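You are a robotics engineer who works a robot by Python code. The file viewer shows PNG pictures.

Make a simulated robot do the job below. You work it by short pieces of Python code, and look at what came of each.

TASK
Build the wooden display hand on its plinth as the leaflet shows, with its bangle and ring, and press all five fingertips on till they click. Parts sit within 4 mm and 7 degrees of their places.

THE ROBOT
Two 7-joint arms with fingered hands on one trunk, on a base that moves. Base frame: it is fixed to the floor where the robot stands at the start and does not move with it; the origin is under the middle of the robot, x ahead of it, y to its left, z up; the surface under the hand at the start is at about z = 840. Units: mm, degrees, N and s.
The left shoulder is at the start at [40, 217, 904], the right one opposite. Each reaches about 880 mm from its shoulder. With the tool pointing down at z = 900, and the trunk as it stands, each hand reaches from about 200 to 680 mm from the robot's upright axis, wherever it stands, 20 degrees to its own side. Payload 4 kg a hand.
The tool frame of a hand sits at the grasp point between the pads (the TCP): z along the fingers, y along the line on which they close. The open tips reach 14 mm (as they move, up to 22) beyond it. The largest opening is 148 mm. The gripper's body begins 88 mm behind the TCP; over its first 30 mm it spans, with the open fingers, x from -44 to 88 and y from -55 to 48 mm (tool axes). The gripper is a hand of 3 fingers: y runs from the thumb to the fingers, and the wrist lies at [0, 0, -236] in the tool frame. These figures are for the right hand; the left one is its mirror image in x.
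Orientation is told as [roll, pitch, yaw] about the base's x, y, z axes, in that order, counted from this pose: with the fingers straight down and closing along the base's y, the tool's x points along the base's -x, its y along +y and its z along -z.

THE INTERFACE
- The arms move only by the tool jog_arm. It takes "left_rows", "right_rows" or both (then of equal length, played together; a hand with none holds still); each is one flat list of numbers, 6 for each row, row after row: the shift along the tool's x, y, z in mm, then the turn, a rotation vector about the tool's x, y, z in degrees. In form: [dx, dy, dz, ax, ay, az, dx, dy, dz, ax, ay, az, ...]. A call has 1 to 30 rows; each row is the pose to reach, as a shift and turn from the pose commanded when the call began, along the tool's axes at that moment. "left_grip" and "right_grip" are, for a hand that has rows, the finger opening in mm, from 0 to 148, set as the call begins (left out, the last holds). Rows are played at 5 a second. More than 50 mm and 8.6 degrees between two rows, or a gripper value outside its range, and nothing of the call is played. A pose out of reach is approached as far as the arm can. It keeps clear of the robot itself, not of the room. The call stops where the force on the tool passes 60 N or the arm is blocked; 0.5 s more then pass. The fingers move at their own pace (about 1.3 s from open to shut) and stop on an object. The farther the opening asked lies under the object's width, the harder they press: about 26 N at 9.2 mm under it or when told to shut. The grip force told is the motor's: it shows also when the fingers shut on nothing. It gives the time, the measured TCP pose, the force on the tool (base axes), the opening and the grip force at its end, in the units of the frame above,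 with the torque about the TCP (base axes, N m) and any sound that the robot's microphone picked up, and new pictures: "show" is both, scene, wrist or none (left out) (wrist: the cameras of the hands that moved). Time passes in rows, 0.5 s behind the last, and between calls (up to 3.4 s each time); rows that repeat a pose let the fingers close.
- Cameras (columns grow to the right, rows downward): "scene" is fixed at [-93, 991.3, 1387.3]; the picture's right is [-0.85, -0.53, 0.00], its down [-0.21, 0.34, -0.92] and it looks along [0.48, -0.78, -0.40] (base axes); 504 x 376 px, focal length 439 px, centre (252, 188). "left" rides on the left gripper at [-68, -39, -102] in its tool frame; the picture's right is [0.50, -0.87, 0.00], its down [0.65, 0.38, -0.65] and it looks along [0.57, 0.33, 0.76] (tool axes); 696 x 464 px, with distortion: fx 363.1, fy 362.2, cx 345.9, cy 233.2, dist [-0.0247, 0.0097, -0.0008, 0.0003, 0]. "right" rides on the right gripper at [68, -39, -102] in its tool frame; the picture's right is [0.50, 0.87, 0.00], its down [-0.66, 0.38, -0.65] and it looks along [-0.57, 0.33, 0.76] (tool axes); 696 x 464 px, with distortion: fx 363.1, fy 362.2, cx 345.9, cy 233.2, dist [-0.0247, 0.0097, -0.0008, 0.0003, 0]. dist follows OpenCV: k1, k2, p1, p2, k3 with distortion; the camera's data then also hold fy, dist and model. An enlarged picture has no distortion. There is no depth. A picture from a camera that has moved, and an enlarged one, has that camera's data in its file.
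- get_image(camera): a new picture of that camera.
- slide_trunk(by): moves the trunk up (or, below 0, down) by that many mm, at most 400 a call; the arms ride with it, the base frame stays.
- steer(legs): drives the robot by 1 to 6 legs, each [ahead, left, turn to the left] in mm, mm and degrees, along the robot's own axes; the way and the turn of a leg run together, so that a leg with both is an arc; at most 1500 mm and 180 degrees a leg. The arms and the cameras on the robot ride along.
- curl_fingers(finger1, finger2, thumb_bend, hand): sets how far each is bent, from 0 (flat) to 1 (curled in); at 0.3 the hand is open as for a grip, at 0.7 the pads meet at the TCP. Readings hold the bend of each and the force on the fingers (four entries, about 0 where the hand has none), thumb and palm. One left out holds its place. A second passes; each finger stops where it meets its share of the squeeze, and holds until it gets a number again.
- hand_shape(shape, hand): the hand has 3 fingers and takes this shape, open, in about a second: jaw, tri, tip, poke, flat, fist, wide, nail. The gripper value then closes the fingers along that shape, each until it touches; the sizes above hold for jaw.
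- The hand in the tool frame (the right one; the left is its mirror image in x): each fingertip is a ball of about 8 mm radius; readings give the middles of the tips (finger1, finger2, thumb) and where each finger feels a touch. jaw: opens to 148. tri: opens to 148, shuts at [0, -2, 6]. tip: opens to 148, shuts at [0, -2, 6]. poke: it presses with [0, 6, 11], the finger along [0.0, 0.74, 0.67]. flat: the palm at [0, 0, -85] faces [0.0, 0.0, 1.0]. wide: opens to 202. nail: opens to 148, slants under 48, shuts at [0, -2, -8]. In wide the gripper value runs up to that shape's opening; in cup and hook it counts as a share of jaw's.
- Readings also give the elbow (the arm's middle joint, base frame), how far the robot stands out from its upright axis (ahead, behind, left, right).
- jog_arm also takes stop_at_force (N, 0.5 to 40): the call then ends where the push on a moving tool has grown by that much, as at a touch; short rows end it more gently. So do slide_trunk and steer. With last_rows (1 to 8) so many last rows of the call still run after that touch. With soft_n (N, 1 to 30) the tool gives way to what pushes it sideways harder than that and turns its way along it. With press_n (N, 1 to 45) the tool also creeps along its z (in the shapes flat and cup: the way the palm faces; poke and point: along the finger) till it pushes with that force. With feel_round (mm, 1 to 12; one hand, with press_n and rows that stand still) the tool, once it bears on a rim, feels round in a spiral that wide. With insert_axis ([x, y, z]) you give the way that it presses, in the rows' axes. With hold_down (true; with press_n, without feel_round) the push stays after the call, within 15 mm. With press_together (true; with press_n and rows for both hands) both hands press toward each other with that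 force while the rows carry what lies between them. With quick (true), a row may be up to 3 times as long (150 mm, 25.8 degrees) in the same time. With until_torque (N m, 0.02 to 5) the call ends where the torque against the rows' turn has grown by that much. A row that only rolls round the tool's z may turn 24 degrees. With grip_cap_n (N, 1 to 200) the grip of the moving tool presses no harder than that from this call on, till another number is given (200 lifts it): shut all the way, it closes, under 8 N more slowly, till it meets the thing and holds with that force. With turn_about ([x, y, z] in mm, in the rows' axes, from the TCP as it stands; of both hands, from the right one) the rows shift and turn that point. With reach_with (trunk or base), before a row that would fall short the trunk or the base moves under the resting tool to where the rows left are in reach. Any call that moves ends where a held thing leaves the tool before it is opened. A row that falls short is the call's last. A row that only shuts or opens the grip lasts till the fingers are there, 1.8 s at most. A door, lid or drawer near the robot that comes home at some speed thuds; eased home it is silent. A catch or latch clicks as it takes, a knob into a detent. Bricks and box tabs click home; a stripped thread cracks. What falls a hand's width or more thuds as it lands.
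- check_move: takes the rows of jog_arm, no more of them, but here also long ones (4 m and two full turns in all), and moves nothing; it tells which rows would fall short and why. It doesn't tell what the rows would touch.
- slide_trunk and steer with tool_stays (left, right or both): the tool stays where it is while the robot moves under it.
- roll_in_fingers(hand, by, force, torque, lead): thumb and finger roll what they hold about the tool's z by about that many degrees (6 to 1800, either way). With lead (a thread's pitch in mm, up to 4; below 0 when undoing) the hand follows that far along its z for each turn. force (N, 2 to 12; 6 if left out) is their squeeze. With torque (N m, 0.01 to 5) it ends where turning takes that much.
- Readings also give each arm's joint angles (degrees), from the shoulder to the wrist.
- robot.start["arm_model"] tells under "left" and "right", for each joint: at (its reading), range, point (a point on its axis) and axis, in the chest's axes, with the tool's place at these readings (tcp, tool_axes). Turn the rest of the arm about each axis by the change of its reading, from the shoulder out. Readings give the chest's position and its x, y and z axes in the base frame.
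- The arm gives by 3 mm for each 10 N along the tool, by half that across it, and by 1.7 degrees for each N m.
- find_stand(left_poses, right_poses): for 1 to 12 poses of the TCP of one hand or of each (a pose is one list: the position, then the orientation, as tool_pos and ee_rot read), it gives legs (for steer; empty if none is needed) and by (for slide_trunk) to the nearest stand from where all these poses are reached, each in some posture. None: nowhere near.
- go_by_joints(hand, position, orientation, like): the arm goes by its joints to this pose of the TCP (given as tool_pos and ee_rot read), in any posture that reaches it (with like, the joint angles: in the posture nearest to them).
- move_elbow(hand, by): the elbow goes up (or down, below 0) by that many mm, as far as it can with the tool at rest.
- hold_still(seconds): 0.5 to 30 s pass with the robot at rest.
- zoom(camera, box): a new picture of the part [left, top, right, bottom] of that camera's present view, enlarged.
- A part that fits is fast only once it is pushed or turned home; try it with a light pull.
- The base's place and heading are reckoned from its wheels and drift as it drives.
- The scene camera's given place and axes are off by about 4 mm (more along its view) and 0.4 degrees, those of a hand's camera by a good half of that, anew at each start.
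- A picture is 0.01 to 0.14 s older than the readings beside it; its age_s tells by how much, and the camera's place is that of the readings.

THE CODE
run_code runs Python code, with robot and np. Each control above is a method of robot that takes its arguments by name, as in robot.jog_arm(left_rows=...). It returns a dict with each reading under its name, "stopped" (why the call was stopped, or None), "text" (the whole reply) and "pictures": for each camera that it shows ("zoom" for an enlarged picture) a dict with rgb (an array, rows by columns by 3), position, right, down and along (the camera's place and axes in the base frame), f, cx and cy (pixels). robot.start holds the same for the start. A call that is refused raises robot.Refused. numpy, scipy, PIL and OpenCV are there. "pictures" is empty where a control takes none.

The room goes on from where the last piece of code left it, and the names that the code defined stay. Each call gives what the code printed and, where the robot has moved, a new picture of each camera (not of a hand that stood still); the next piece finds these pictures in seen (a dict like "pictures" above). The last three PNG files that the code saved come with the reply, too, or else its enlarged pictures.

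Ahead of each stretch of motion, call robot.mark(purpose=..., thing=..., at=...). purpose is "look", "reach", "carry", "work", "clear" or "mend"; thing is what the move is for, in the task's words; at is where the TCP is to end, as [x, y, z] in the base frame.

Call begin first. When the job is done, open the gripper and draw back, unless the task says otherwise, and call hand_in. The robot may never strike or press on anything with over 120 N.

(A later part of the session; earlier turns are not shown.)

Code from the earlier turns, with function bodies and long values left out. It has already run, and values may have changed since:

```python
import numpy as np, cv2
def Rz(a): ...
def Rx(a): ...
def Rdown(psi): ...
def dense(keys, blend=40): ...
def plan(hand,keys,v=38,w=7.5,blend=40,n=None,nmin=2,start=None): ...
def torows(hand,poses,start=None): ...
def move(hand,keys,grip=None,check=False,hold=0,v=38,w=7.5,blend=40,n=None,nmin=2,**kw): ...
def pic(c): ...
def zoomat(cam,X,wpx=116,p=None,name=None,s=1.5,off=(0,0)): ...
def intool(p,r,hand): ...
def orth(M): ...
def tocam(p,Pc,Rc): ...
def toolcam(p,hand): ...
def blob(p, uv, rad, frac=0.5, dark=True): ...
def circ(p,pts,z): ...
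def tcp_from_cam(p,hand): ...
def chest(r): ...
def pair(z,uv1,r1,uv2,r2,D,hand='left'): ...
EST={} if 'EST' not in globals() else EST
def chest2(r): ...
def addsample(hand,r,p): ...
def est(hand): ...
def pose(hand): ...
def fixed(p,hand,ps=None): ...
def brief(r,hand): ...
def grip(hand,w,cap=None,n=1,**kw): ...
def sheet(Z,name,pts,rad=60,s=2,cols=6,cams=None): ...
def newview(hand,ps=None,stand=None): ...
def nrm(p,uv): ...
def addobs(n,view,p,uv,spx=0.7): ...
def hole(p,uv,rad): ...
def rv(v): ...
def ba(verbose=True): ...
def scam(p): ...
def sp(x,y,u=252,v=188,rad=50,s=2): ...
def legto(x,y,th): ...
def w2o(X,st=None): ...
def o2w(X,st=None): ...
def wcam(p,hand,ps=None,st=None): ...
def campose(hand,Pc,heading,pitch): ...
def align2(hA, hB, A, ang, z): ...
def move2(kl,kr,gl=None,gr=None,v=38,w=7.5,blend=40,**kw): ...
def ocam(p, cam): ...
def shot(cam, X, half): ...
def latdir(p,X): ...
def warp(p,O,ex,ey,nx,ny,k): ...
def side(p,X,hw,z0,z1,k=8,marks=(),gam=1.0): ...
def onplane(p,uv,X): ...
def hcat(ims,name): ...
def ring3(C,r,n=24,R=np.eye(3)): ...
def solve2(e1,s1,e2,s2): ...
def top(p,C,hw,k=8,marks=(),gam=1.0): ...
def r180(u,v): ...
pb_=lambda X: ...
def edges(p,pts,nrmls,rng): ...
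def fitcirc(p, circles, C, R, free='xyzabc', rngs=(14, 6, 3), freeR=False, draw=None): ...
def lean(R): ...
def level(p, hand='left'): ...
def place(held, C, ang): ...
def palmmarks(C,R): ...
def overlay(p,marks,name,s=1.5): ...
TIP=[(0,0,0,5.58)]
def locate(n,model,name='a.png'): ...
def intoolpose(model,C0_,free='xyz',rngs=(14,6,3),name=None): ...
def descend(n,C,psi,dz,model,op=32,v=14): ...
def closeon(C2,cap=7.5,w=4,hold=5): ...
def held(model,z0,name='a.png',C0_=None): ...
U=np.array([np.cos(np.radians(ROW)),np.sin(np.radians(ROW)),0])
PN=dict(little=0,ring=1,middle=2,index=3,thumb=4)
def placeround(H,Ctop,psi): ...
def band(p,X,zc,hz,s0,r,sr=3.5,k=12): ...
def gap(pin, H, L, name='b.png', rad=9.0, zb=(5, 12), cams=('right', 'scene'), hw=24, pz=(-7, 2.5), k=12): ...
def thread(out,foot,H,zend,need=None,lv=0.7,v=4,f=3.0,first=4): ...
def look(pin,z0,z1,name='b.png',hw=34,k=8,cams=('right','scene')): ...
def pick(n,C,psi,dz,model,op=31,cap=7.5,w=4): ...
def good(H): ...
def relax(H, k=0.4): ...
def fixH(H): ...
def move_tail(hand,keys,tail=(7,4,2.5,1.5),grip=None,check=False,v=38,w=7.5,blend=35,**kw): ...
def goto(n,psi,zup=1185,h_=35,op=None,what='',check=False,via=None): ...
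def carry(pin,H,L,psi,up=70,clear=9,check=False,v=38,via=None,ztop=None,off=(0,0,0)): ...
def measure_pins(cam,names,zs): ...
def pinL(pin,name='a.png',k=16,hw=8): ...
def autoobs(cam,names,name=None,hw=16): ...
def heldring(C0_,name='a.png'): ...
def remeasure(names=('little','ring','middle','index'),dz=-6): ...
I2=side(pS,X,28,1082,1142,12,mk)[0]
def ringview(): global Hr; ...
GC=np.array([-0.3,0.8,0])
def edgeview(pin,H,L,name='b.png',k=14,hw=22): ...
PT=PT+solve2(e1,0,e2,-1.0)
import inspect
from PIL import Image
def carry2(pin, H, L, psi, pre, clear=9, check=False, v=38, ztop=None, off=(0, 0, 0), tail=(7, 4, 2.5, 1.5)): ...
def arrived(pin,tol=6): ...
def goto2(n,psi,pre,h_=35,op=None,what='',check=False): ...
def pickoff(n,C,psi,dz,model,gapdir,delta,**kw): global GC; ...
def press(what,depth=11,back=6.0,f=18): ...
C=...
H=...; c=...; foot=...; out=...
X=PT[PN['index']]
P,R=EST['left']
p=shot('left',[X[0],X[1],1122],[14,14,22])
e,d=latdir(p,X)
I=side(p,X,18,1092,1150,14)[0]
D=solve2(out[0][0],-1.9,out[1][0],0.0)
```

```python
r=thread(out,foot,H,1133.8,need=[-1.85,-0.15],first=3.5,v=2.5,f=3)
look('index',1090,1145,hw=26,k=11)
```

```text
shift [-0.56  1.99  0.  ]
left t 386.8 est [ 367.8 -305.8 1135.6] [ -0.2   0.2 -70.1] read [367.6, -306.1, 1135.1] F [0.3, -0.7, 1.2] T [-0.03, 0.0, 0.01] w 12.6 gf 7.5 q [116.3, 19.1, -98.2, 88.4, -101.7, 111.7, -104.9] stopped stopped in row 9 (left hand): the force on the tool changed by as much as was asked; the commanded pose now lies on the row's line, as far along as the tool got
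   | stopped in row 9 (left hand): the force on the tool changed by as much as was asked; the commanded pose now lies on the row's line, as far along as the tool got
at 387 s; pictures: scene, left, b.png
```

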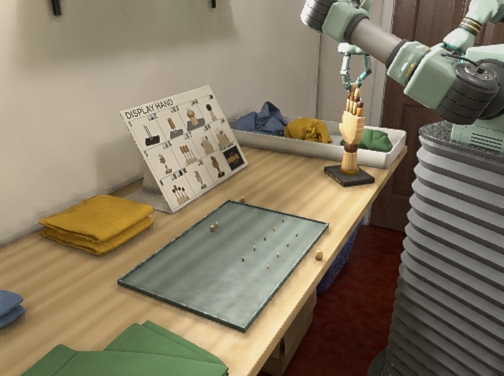

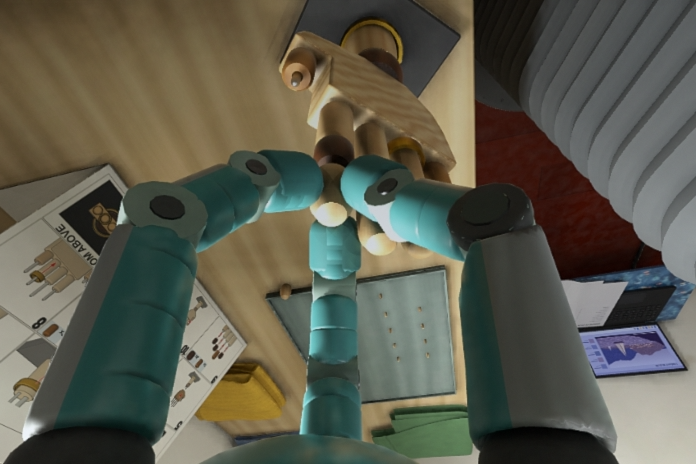

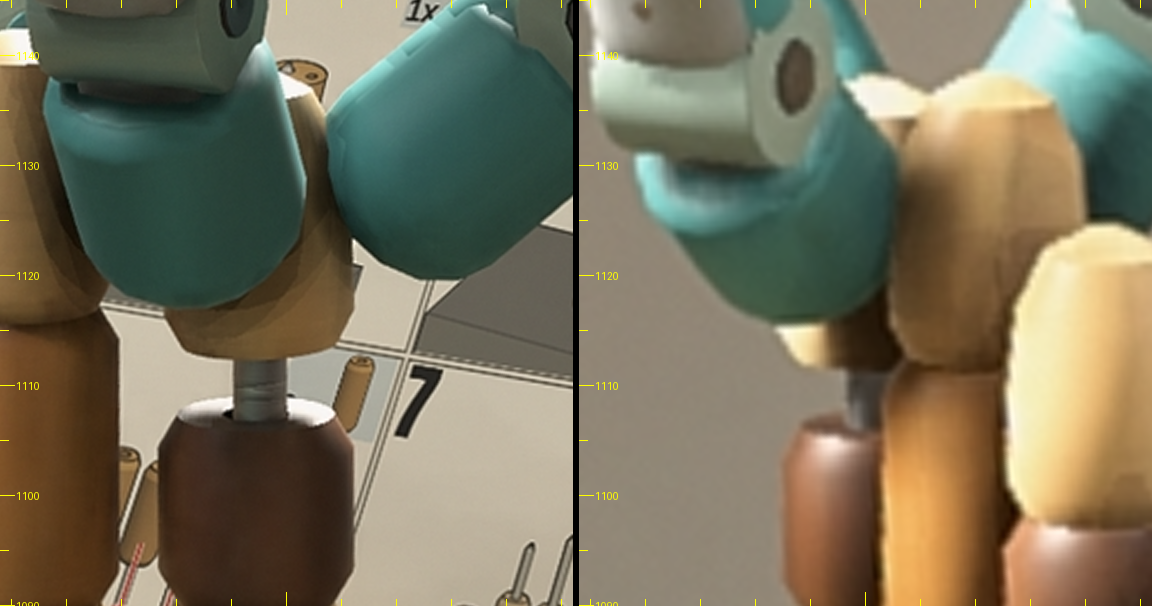

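```python
ok=press('index fingertip',depth=10.6,back=5.0)
look('index',1090,1145,hw=26,k=11)
```

```text
left t 389.1 est [ 369.4 -305.7 1128.3] [ -0.1   0.2 -70. ] read [370.5, -306.4, 1128.9] F [0.5, -1.5, 6.8] T [-0.02, -0.04, 0.01] w 12.6 gf 11.8 q [115.5, 19.3, -98.3, 89.1, -102.2, 110.9, -104.0] stopped None
   | heard: snap
    [11.7, 11.3, 0.0, 0.0, 11.2, 0.0]
commanded under measured by 3.3
left t 390.6 est [ 369.1 -306.  1129.4] [ -0.2   0.3 -70.1] read [369.8, -304.9, 1128.9] F [0.1, -0.8, -1.6] T [-0.01, -0.01, -0.01] w 12.4 gf 11.6 q [115.7, 19.2, -98.3, 89.0, -101.9, 111.1, -104.2] stopped None
   mean [-0.14, -0.73, -0.33]
at 391 s; pictures: scene, left, b.png
```

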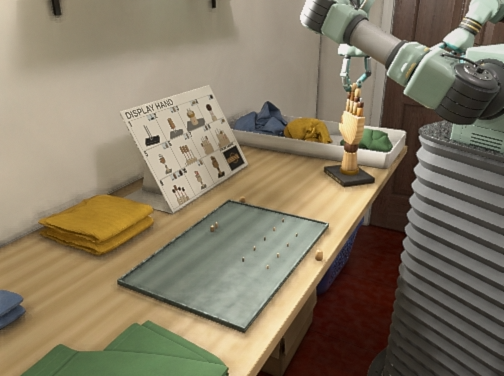

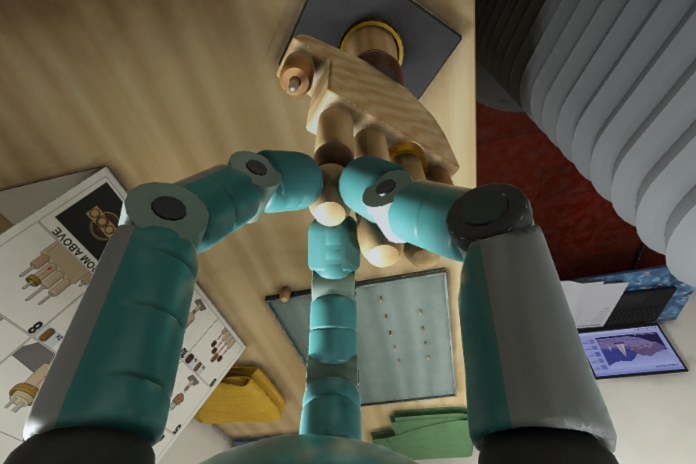

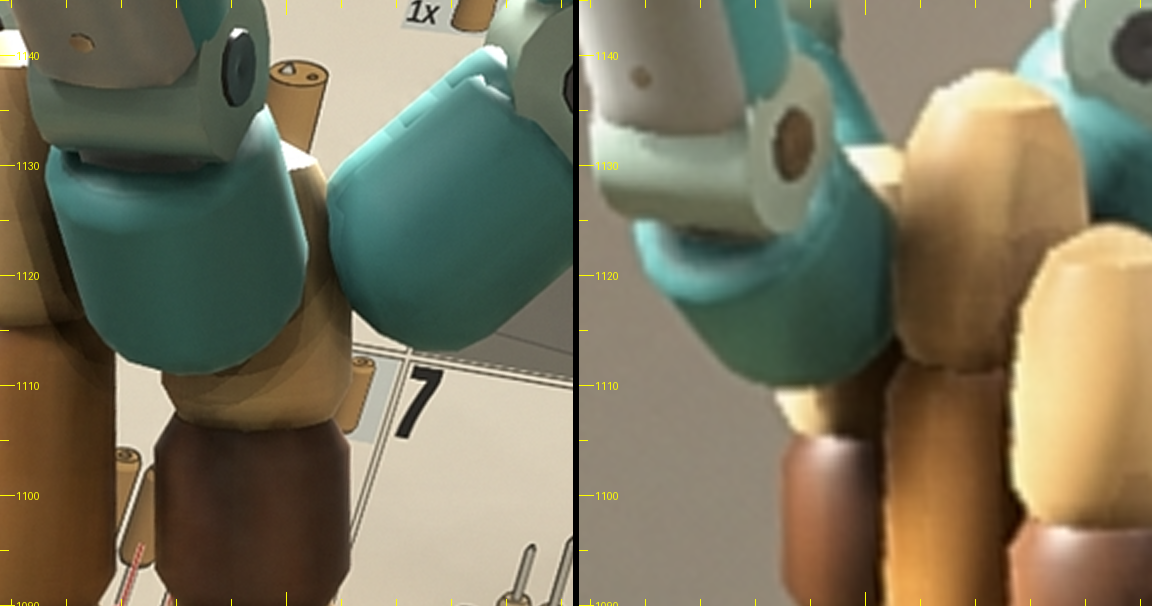

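```python
c=goto('T4',33,zup=1192,check=True,via=[355,80,1080])
if 'every row' in c['text']:
    robot.mark(purpose='clear',thing='index fingertip',at=[369.,-306.,1192.])
    grip('left',29,cap=7.5)
    r=goto('T4',33,zup=1192,what='fingertip for the little finger',op=31,via=[355,80,1080])
    C,sL=locate('T4',TIP)
    look('middle',960,1150,hw=60,k=5)
```

```text
23 rows: every row is in reach
left fingertips at the last pose, as now bent (base frame): [[235.0, 216.0, 859.0], [215.0, 203.0, 859.0], [235.0, 195.0, 859.0]]
left t 391.8 est [ 369.  -306.5 1130.1] [ -0.2   0.3 -70.1] read [369.5, -308.0, 1129.5] F [0.5, -0.5, -0.9] T [0.02, 0.0, 0.0] w 28.5 gf 0.1 q [115.8, 19.2, -98.3, 88.9, -101.9, 111.2, -104.3] stopped None
   tips [[-18.5, 11.1, 6.6], [19.5, 11.0, 5.5], [0.2, -22.8, 5.5]] [0.0, 0.0, 0.1, 0.0, 0.0, 0.1] [0.62, 0.62, 0.62]
left t 397.4 est [229.2 205.7 898.3] [-0.2 -0.5 32.8] read [229.2, 206.4, 898.1] F [-0.1, -0.2, -0.3] T [0.01, 0.02, 0.01] w 30.8 gf 0.1 q [116.7, 123.3, -118.5, 140.1, -144.8, 119.8, -54.8] stopped None
   aim [227.7 204.1 898.2] off [1.5 1.7 0.1] elbow [5.4, 374.7, 1108.5]
T4 at [227.4  203.27 863.21] vs map [-0.29 -0.8   0.  ] res 0.18
at 397 s; pictures: scene, left, a.png, b.png
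```

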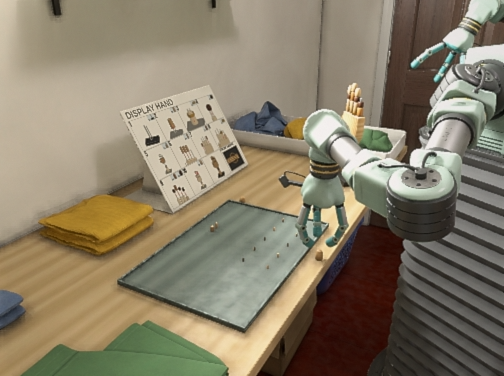

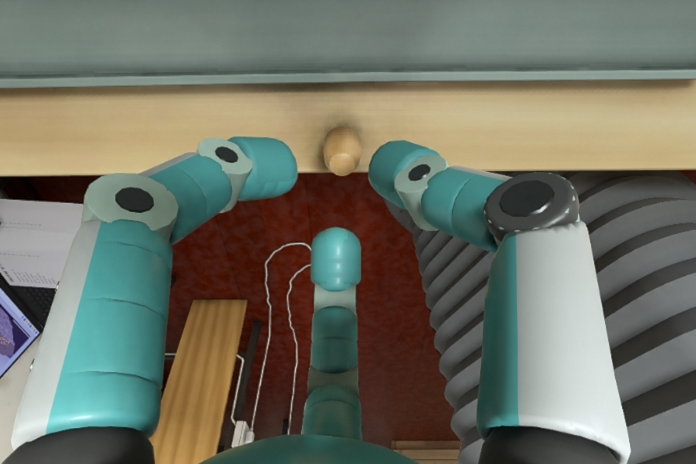

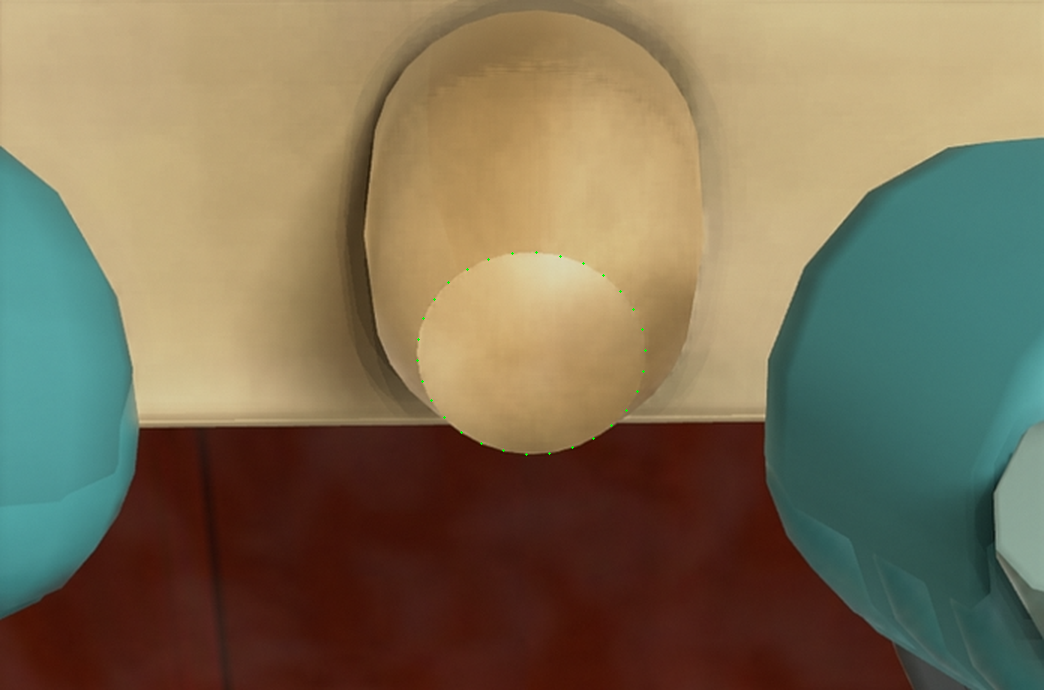

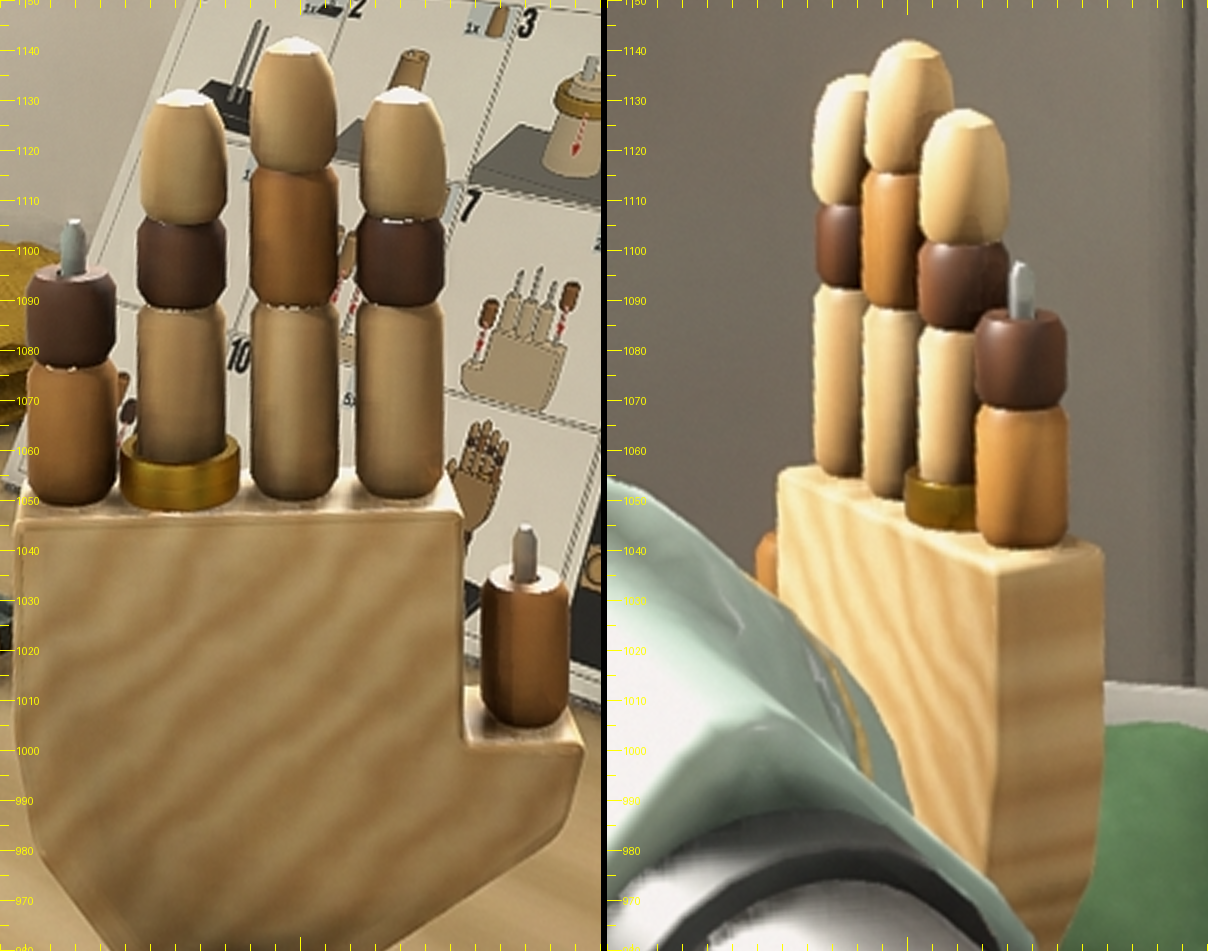

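```python
H=pick('T4',C,33,0.3,TIP); print(good(H))
P,R=EST['left']
if good(H):
    Hr=relax(H,0.3); pre=[(P+[3,1,45],0),([300,170,960],0.1),([365,60,1070],0.45)]
    kw=dict(ztop=1132,off=-1.5*U,clear=9)
    c=carry2('little',Hr,23,-10,pre,check=True,**kw)
    if 'every row' in c['text']:
        robot.mark(purpose='carry',thing='fingertip onto the little finger',at=[float(v) for v in PT[PN['little']]+[0,0,15]])
        r=carry2('little',Hr,23,-10,pre,tail=(9,6,4,2.5,1.5),**kw)
        if arrived('little',8): H=fixH(held(TIP,0)); out,foot=edgeview('little',H,23)
```

```text
left t 400.2 est [227.  201.9 863.5] [ 0.   0.2 33.3] read [228.5, 200.7, 863.6] F [0.5, -0.3, 0.1] T [0.02, 0.03, 0.03] w 30.8 gf 0.0 q [112.8, 121.4, -125.9, 138.2, -143.7, 107.1, -46.3] stopped None
T4 at [225.93 203.52 863.21] vs map [-1.76 -0.55  0.  ] res 0.15
part minus grasp centre [-0.38  1.13 -0.31]
left t 401.6 est [226.4 203.3 863.9] [-0.   0.2 33.2] read [226.3, 203.3, 863.3] F [0.2, 0.0, 0.1] T [0.05, 0.03, 0.04] w 12.1 gf 8.2 q [112.5, 121.7, -125.5, 138.2, -143.6, 107.0, -46.6] stopped None
    [[-11.3, 6.7, 6.2], [10.3, 6.7, 5.4], [0.2, -14.2, 6.3]] [6.7, 6.7, 0.1, 0.0, 6.8, 0.1] [0.67, 0.67, 0.66]
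held top [ 0.02 -0.71  0.35] lean [0.14 0.11] res 0.1
True
21 rows: every row is in reach
left fingertips at the last pose, as now bent (base frame): [[334.0, -259.0, 1105.0], [312.0, -254.0, 1105.0], [319.0, -277.0, 1105.0]]
left t 407.8 est [ 320.9 -262.7 1136.5] [ 0.1 -0.1 -9.9] read [321.4, -263.6, 1136.7] F [-0.3, 0.6, 0.2] T [0.0, 0.0, 0.0] w 12.6 gf 7.8 q [113.6, 25.7, -88.9, 104.5, -106.3, 117.5, -35.6] stopped None
   aim [ 319.9 -261.5 1138.2] off [ 1.  -1.2 -1.6] elbow [354.3, 13.4, 1335.5]
    [7.3, 6.6, 0.0, 0.0, 6.6, 0.1]
held top [ 0.75 -0.91  1.1 ] lean [-0.47  0.51] res 0.12
right pin -2.06 r 2.45 at px 279 model part 1.04
scene pin -0.12 r 2.55 at px 929 model part -0.44
foot [ 321.7 -263.9 1113.3] over tip by 8.3 lean [-0.51  0.52]
at 408 s; pictures: scene, left, a.png, b.png
```

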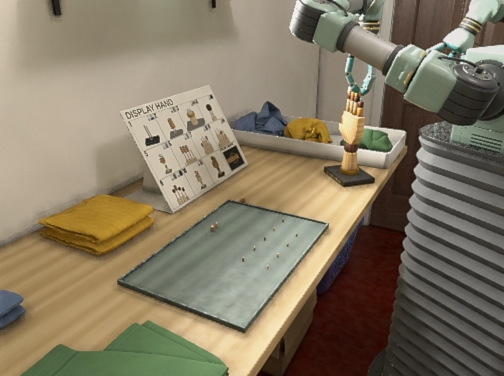

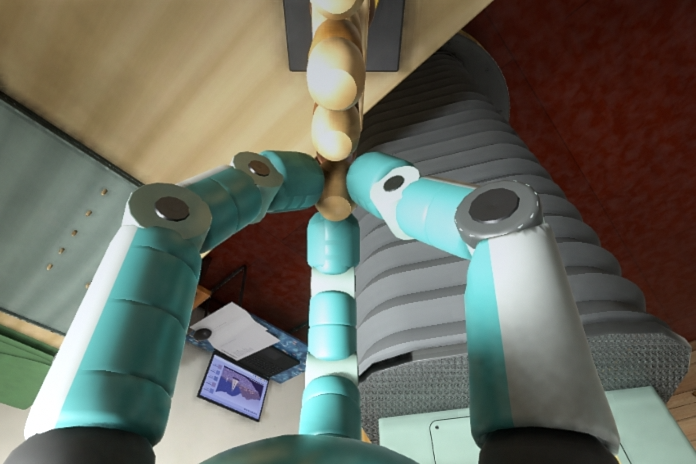

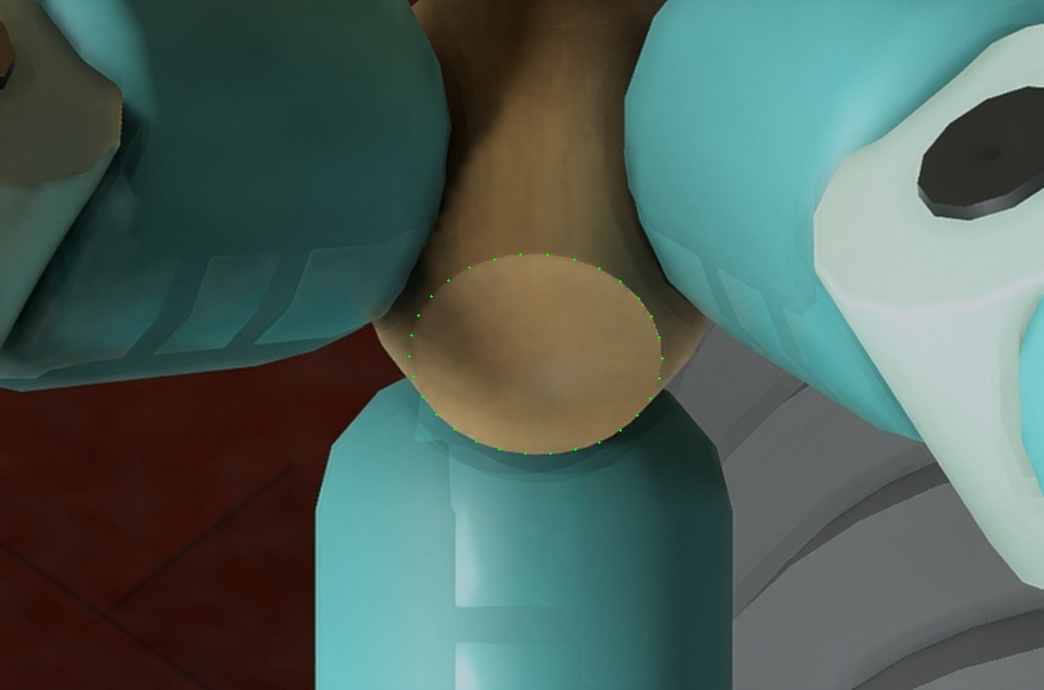

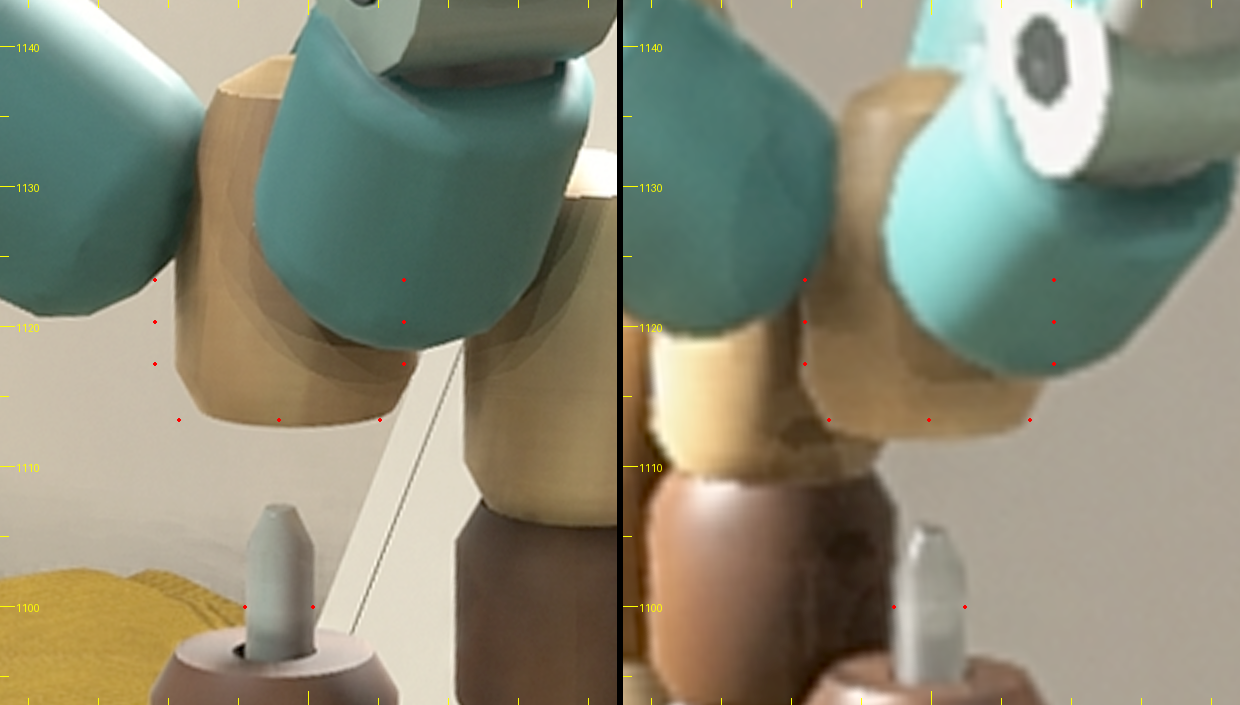

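```python
r=thread(out,foot,H,1122.5,need=[-1.25,0.45],first=3,v=2.5,f=3)
look('little',1080,1135,hw=26,k=11)
```

```text
shift [-0.8  1.   0. ]
left t 410.1 est [ 320.9 -261.  1124.6] [ 0.5  0.3 -9.9] read [322.4, -261.6, 1124.3] F [-0.8, -0.4, 0.3] T [-0.01, 0.01, 0.03] w 13.0 gf 7.4 q [112.4, 25.9, -89.4, 105.4, -106.7, 116.8, -34.8] stopped stopped in row 8 (left hand): the force on the tool changed by as much as was asked; the commanded pose now lies on the row's line, as far along as the tool got
   | stopped in row 8 (left hand): the force on the tool changed by as much as was asked; the commanded pose now lies on the row's line, as far along as the tool got
at 410 s; pictures: scene, left, b.png
```

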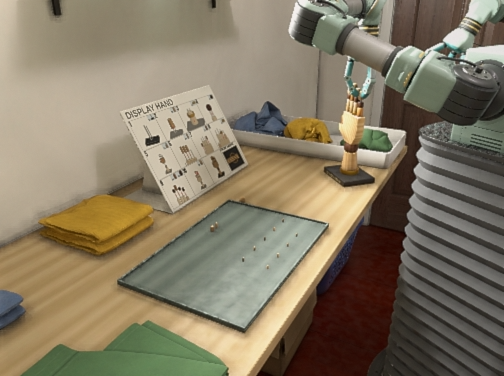

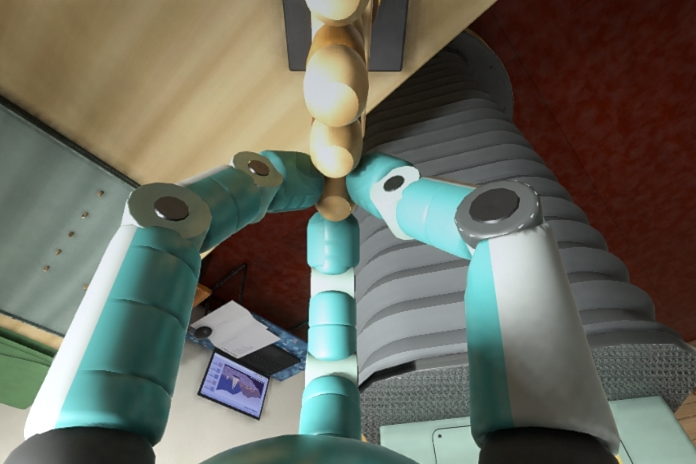

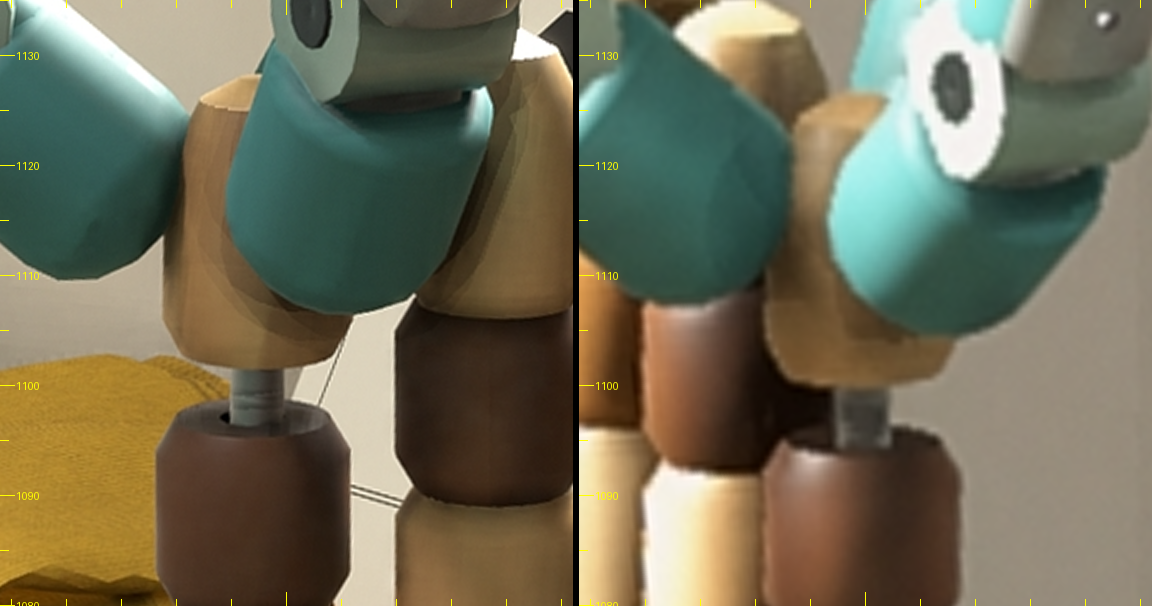

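```python
ok=press('little fingertip',depth=11,back=5.3)
look('little',1080,1135,hw=26,k=11)
```

```text
left t 412.3 est [ 320.3 -262.4 1118.2] [ 0.4  0.3 -9.9] read [320.0, -262.5, 1119.1] F [-0.6, 0.5, 8.2] T [0.0, -0.01, 0.01] w 13.4 gf 12.0 q [111.6, 25.9, -89.5, 105.9, -107.1, 116.1, -34.0] stopped None
   | heard: snap
    [12.1, 12.4, 0.0, 0.0, 12.2, 0.1]
commanded under measured by 4.5
left t 413.8 est [ 321.  -262.2 1118.9] [ 0.5  0.3 -9.9] read [322.2, -263.0, 1118.6] F [-0.1, 0.1, -1.3] T [0.0, -0.01, -0.06] w 13.4 gf 11.8 q [111.8, 25.9, -89.6, 105.8, -107.0, 116.1, -34.1] stopped None
   mean [-0.08, 0.1, -0.91]
at 414 s; pictures: scene, left, b.png
```

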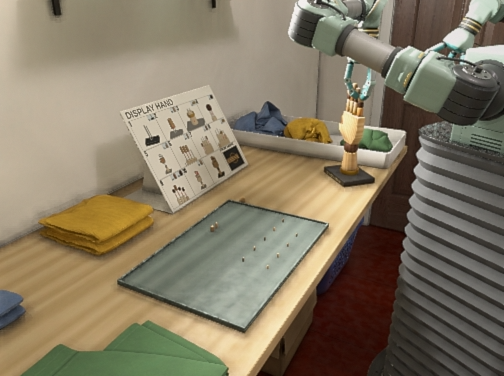

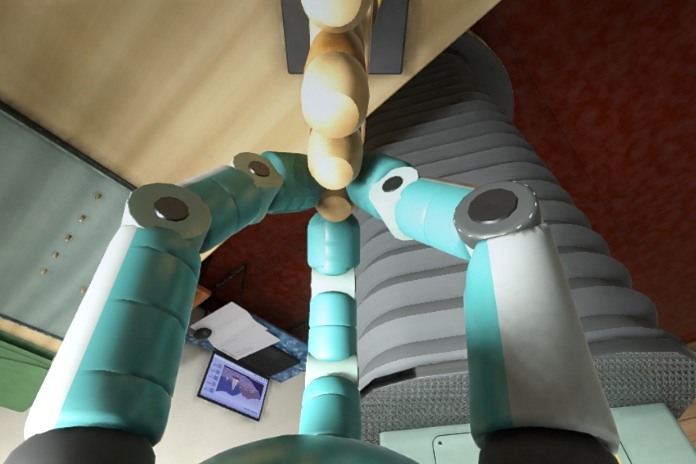

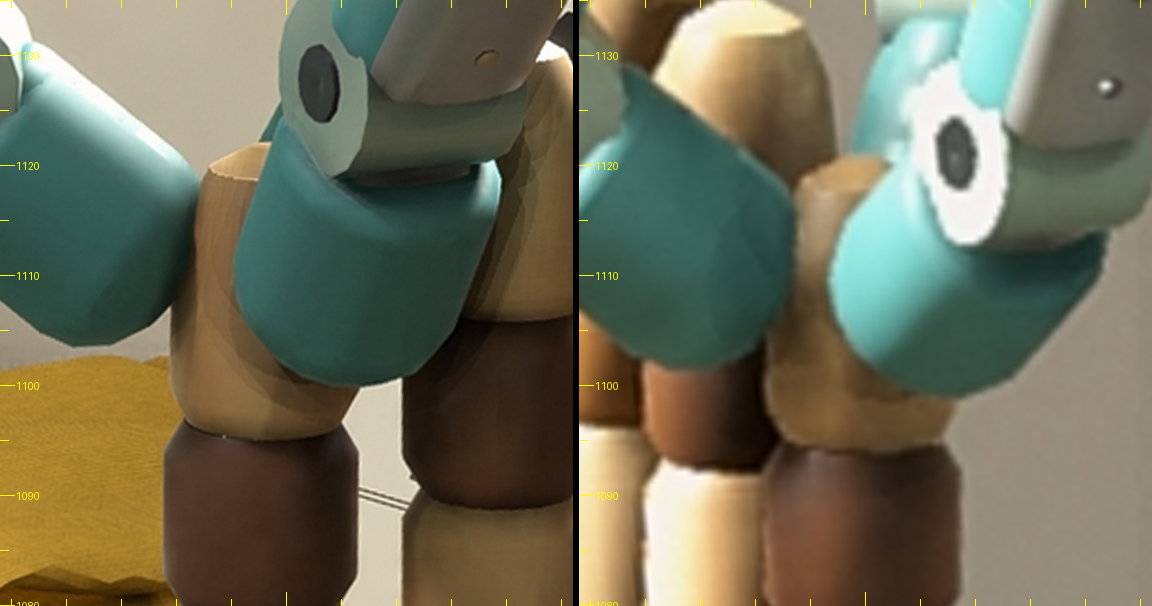

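```python
c=goto('T2',3,zup=1188,check=True)
if 'every row' in c['text']:
    robot.mark(purpose='clear',thing='little fingertip',at=[321.,-262.,1188.])
    grip('left',29,cap=7.5)
    r=goto('T2',3,zup=1188,what='fingertip for the thumb')
    C,sL=locate('T2',TIP)
    p=shot('left',np.r_[C[:2],851.5],[30,30,10]); I,_=top(p,np.r_[C[:2],851.5],30,12); I.save('b.png')
```

```text
18 rows: every row is in reach
left fingertips at the last pose, as now bent (base frame): [[539.0, 66.0, 858.0], [517.0, 65.0, 858.0], [529.0, 46.0, 858.0]]
left t 415.1 est [ 320.8 -262.3 1119.2] [ 0.5  0.3 -9.9] read [322.1, -262.9, 1119.0] F [-0.1, -0.4, -0.8] T [-0.01, -0.03, 0.0] w 28.5 gf 0.1 q [111.8, 25.8, -89.6, 105.7, -107.0, 116.2, -34.2] stopped None
   tips [[-19.3, 11.4, 5.9], [18.5, 10.8, 4.9], [1.1, -21.3, 5.6]] [0.0, 0.0, 0.0, 0.0, 0.0, 0.0] [0.62, 0.63, 0.62]
left t 420.1 est [528.1  59.6 897. ] [-0.   0.3  2.8] read [528.5, 59.8, 897.3] F [0.4, 0.3, -0.1] T [0.03, 0.02, -0.02] w 29.1 gf 0.0 q [92.8, 63.7, -106.1, 85.9, -114.8, 91.4, -68.8] stopped None
   aim [528.3  59.5 898.2] off [-0.2  0.2 -1.2] elbow [313.7, 234.7, 1199.1]
T2 at [528.28  59.56 863.19] vs map [0.01 0.08 0.  ] res 0.31
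at 420 s; pictures: scene, left, a.png, b.png
```

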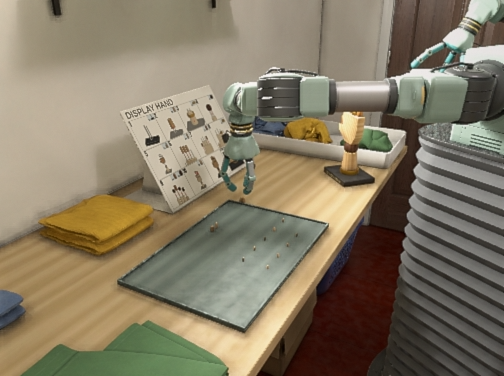

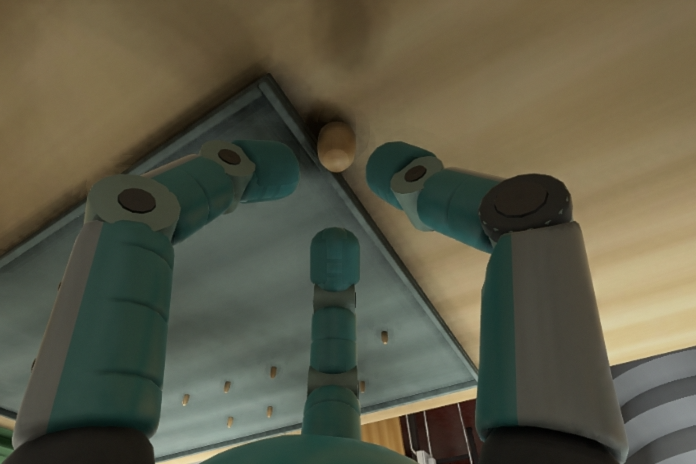

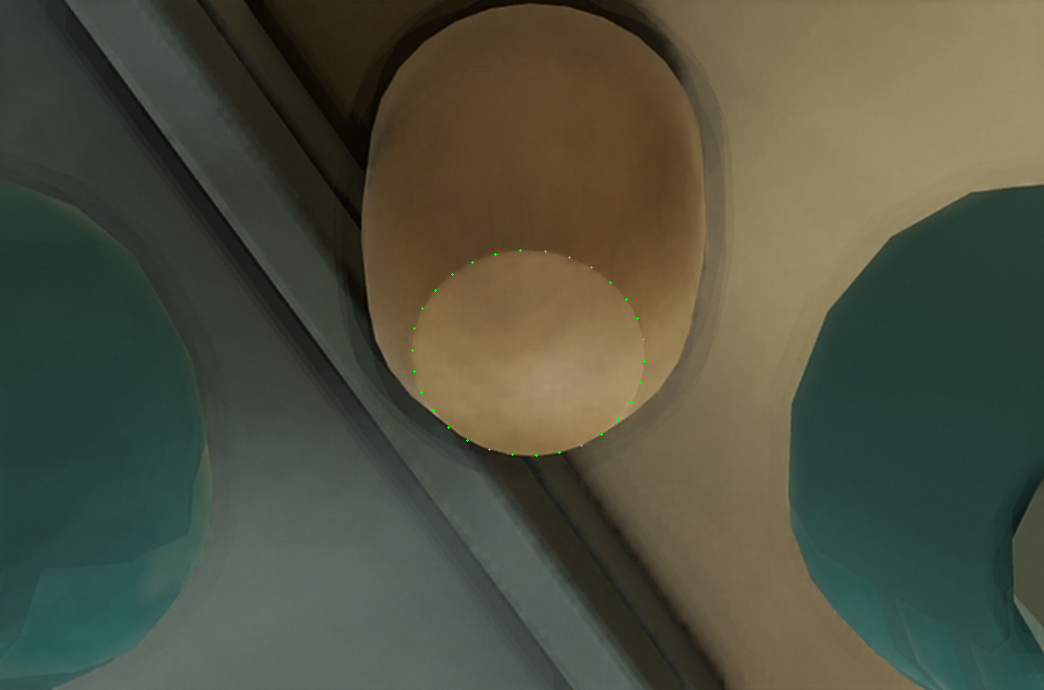

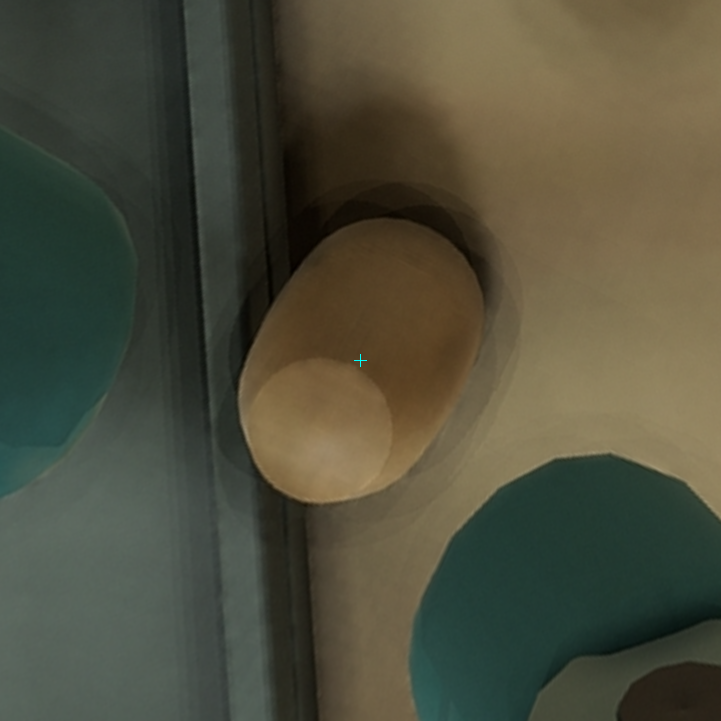

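```python
psi=3; o=Rz(psi)@GC; R=Rdown(psi); G=C-o+[0,0,4.6]
robot.mark(purpose='reach',thing='fingertip for the thumb',at=[float(v) for v in G])
r=move('left',[(G+[0,0,12],R),(G+[0,0,4],R),(G,R)],grip=26,v=7,blend=3,stop_at_force=3)
C2,_=locate('T2',TIP); P,Rr=EST['left']; off=C2-o-P; print('part minus grasp centre',off.round(2))
```

```text
left t 422.1 est [528.3  59.8 867.7] [0.  0.3 2.9] read [528.1, 59.3, 868.1] F [-0.8, -0.5, 0.9] T [0.01, 0.01, 0.03] w 26.5 gf 0.0 q [88.7, 62.9, -105.7, 84.5, -114.4, 87.1, -67.2] stopped None
T2 at [528.78  60.19 863.19] vs map [0.51 0.71 0.  ] res 0.33
part minus grasp centre [ 0.8  -0.43 -4.49]
at 422 s; pictures: scene, left, a.png
```

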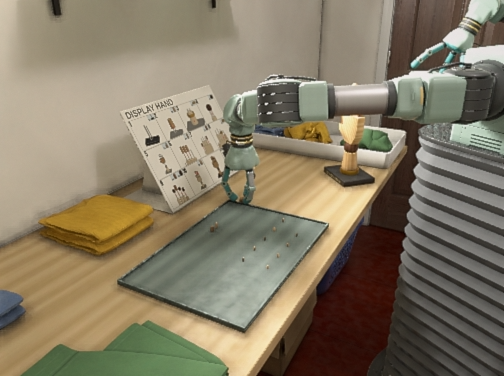

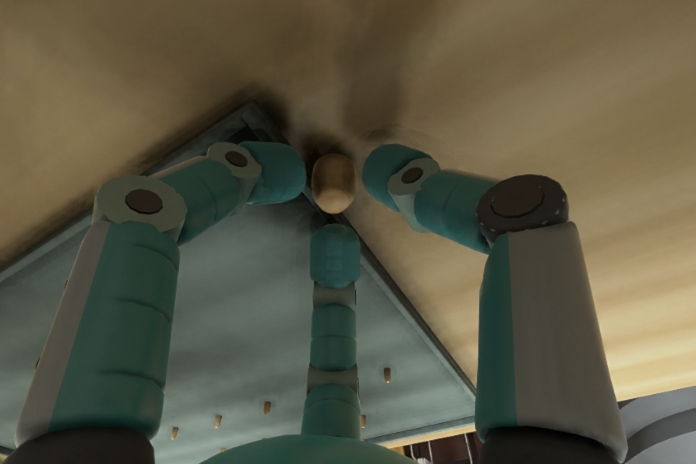

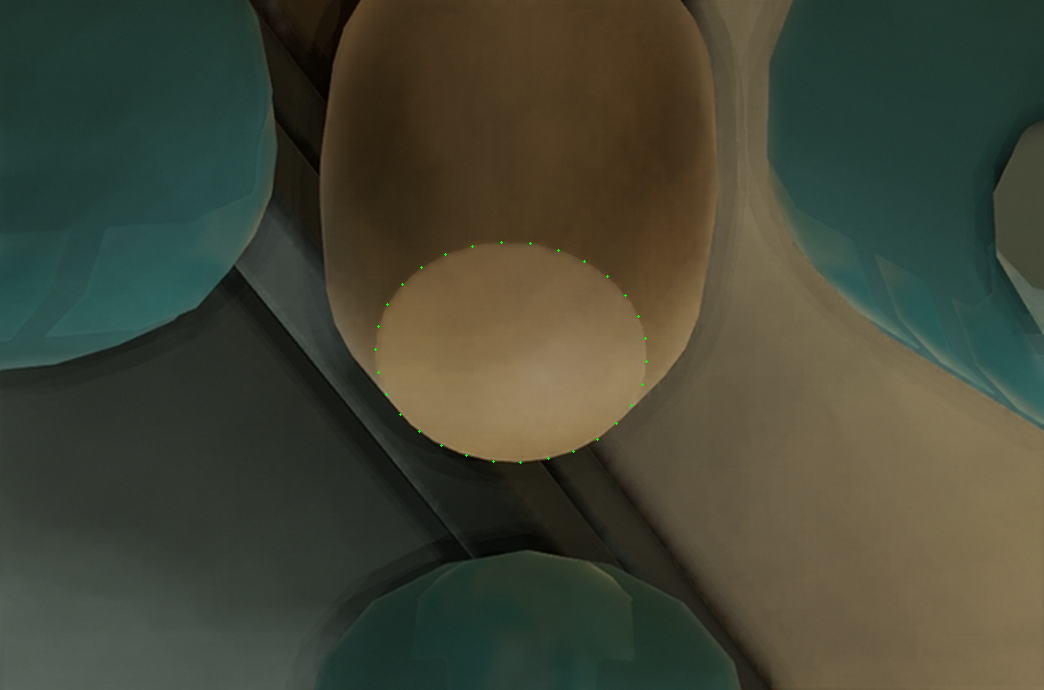

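```python
r=closeon(C2-o,6.0,2); H=held(TIP,off[2]+1); print(good(H))
```

```text
left t 424.2 est [528.4  58.8 868. ] [0.  0.3 2.9] read [528.5, 58.8, 868.4] F [0.3, 0.6, 1.9] T [0.02, -0.01, 0.0] w 11.1 gf 6.1 q [88.7, 62.8, -105.6, 84.5, -114.4, 87.2, -67.2] stopped None
    [[-10.2, 5.9, 5.4], [11.2, 5.6, 4.8], [0.5, -11.5, 5.8]] [4.0, 3.7, 0.0, 0.0, 3.7, 0.0] [0.69, 0.68, 0.67]
held top [ 0.57 -1.6  -4.49] lean [1.16 0.1 ] res 0.84
True
at 424 s; pictures: scene, left, a.png
```

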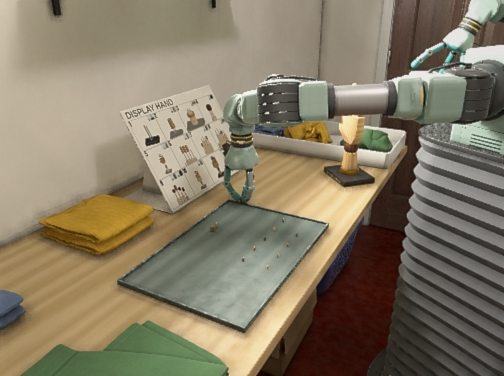

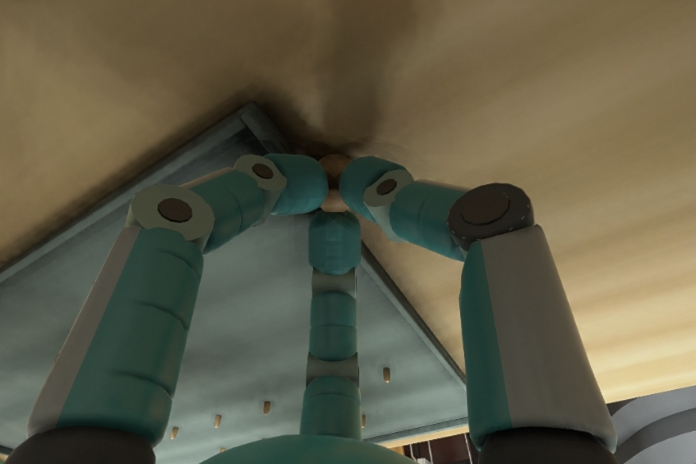

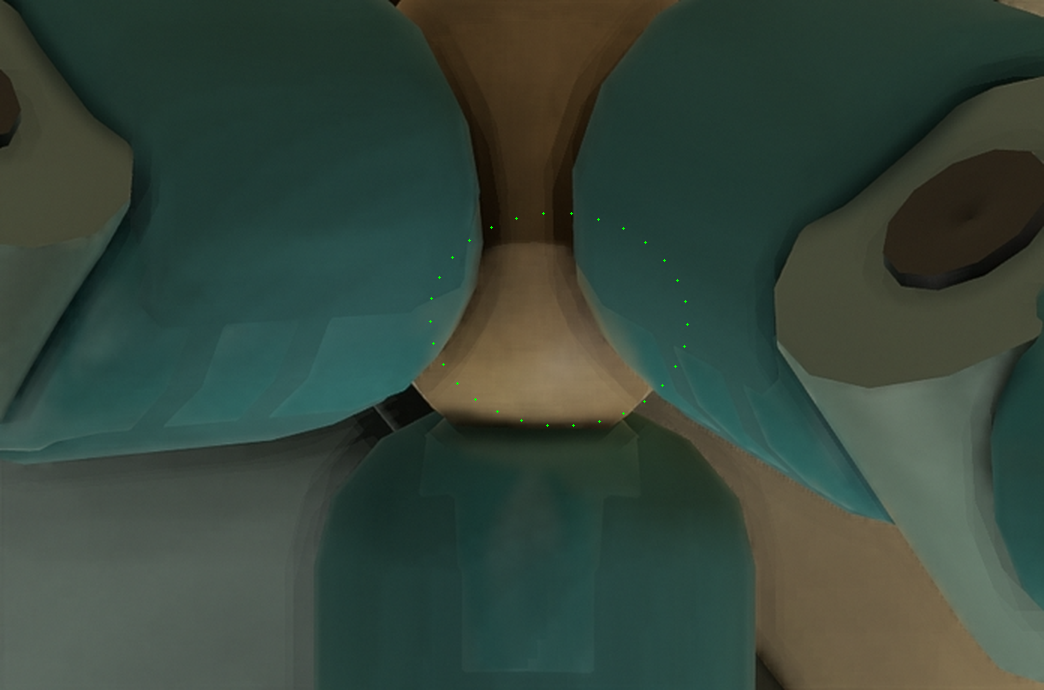

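```python
def hv(name):
    z=robot.zoom(camera='left',box=[290,140,380,230])['pictures']['zoom']; return Image.fromarray(z['rgb'])
I1=hv('')
P,R=EST['left']
robot.mark(purpose='carry',thing='fingertip onto the thumb',at=[float(v) for v in PT[PN['thumb']]+[0,0,20]])
r=move('left',[(P+[0,-0.7,6.5],R)],v=3.5,hold=2); print(r['left_finger forces'],r['left_bend'],r['left_touch'],r.get('left_mean force'))
I2=hv(''); hcat([I1,I2],'a.png')
P,R=EST['left']; p=shot('scene',P-[0,0,15],[20,20,22]); side(p,P,24,835,885,14)[0].save('b.png')
```

```text
left t 426.0 est [528.9  57.5 874.5] [0.  0.2 2.9] read [529.5, 57.7, 874.7] F [0.7, -0.3, 1.9] T [0.03, 0.0, -0.02] w 2.8 gf 5.0 q [89.5, 62.8, -105.6, 84.7, -114.5, 88.1, -67.5] stopped None
Traceback (most recent call last):
  File "code144", line 6, in <module>
    r=move('left',[(P+[0,-0.7,6.5],R)],v=3.5,hold=2); print(r['left_finger forces'],r['left_bend'],r['left_touch'],r.get('left_mean force'))
                                                                                                   ~^^^^^^^^^^^^^^
KeyError: 'left_touch'
at 426 s; pictures: scene, left, 1081_zoom.png
```

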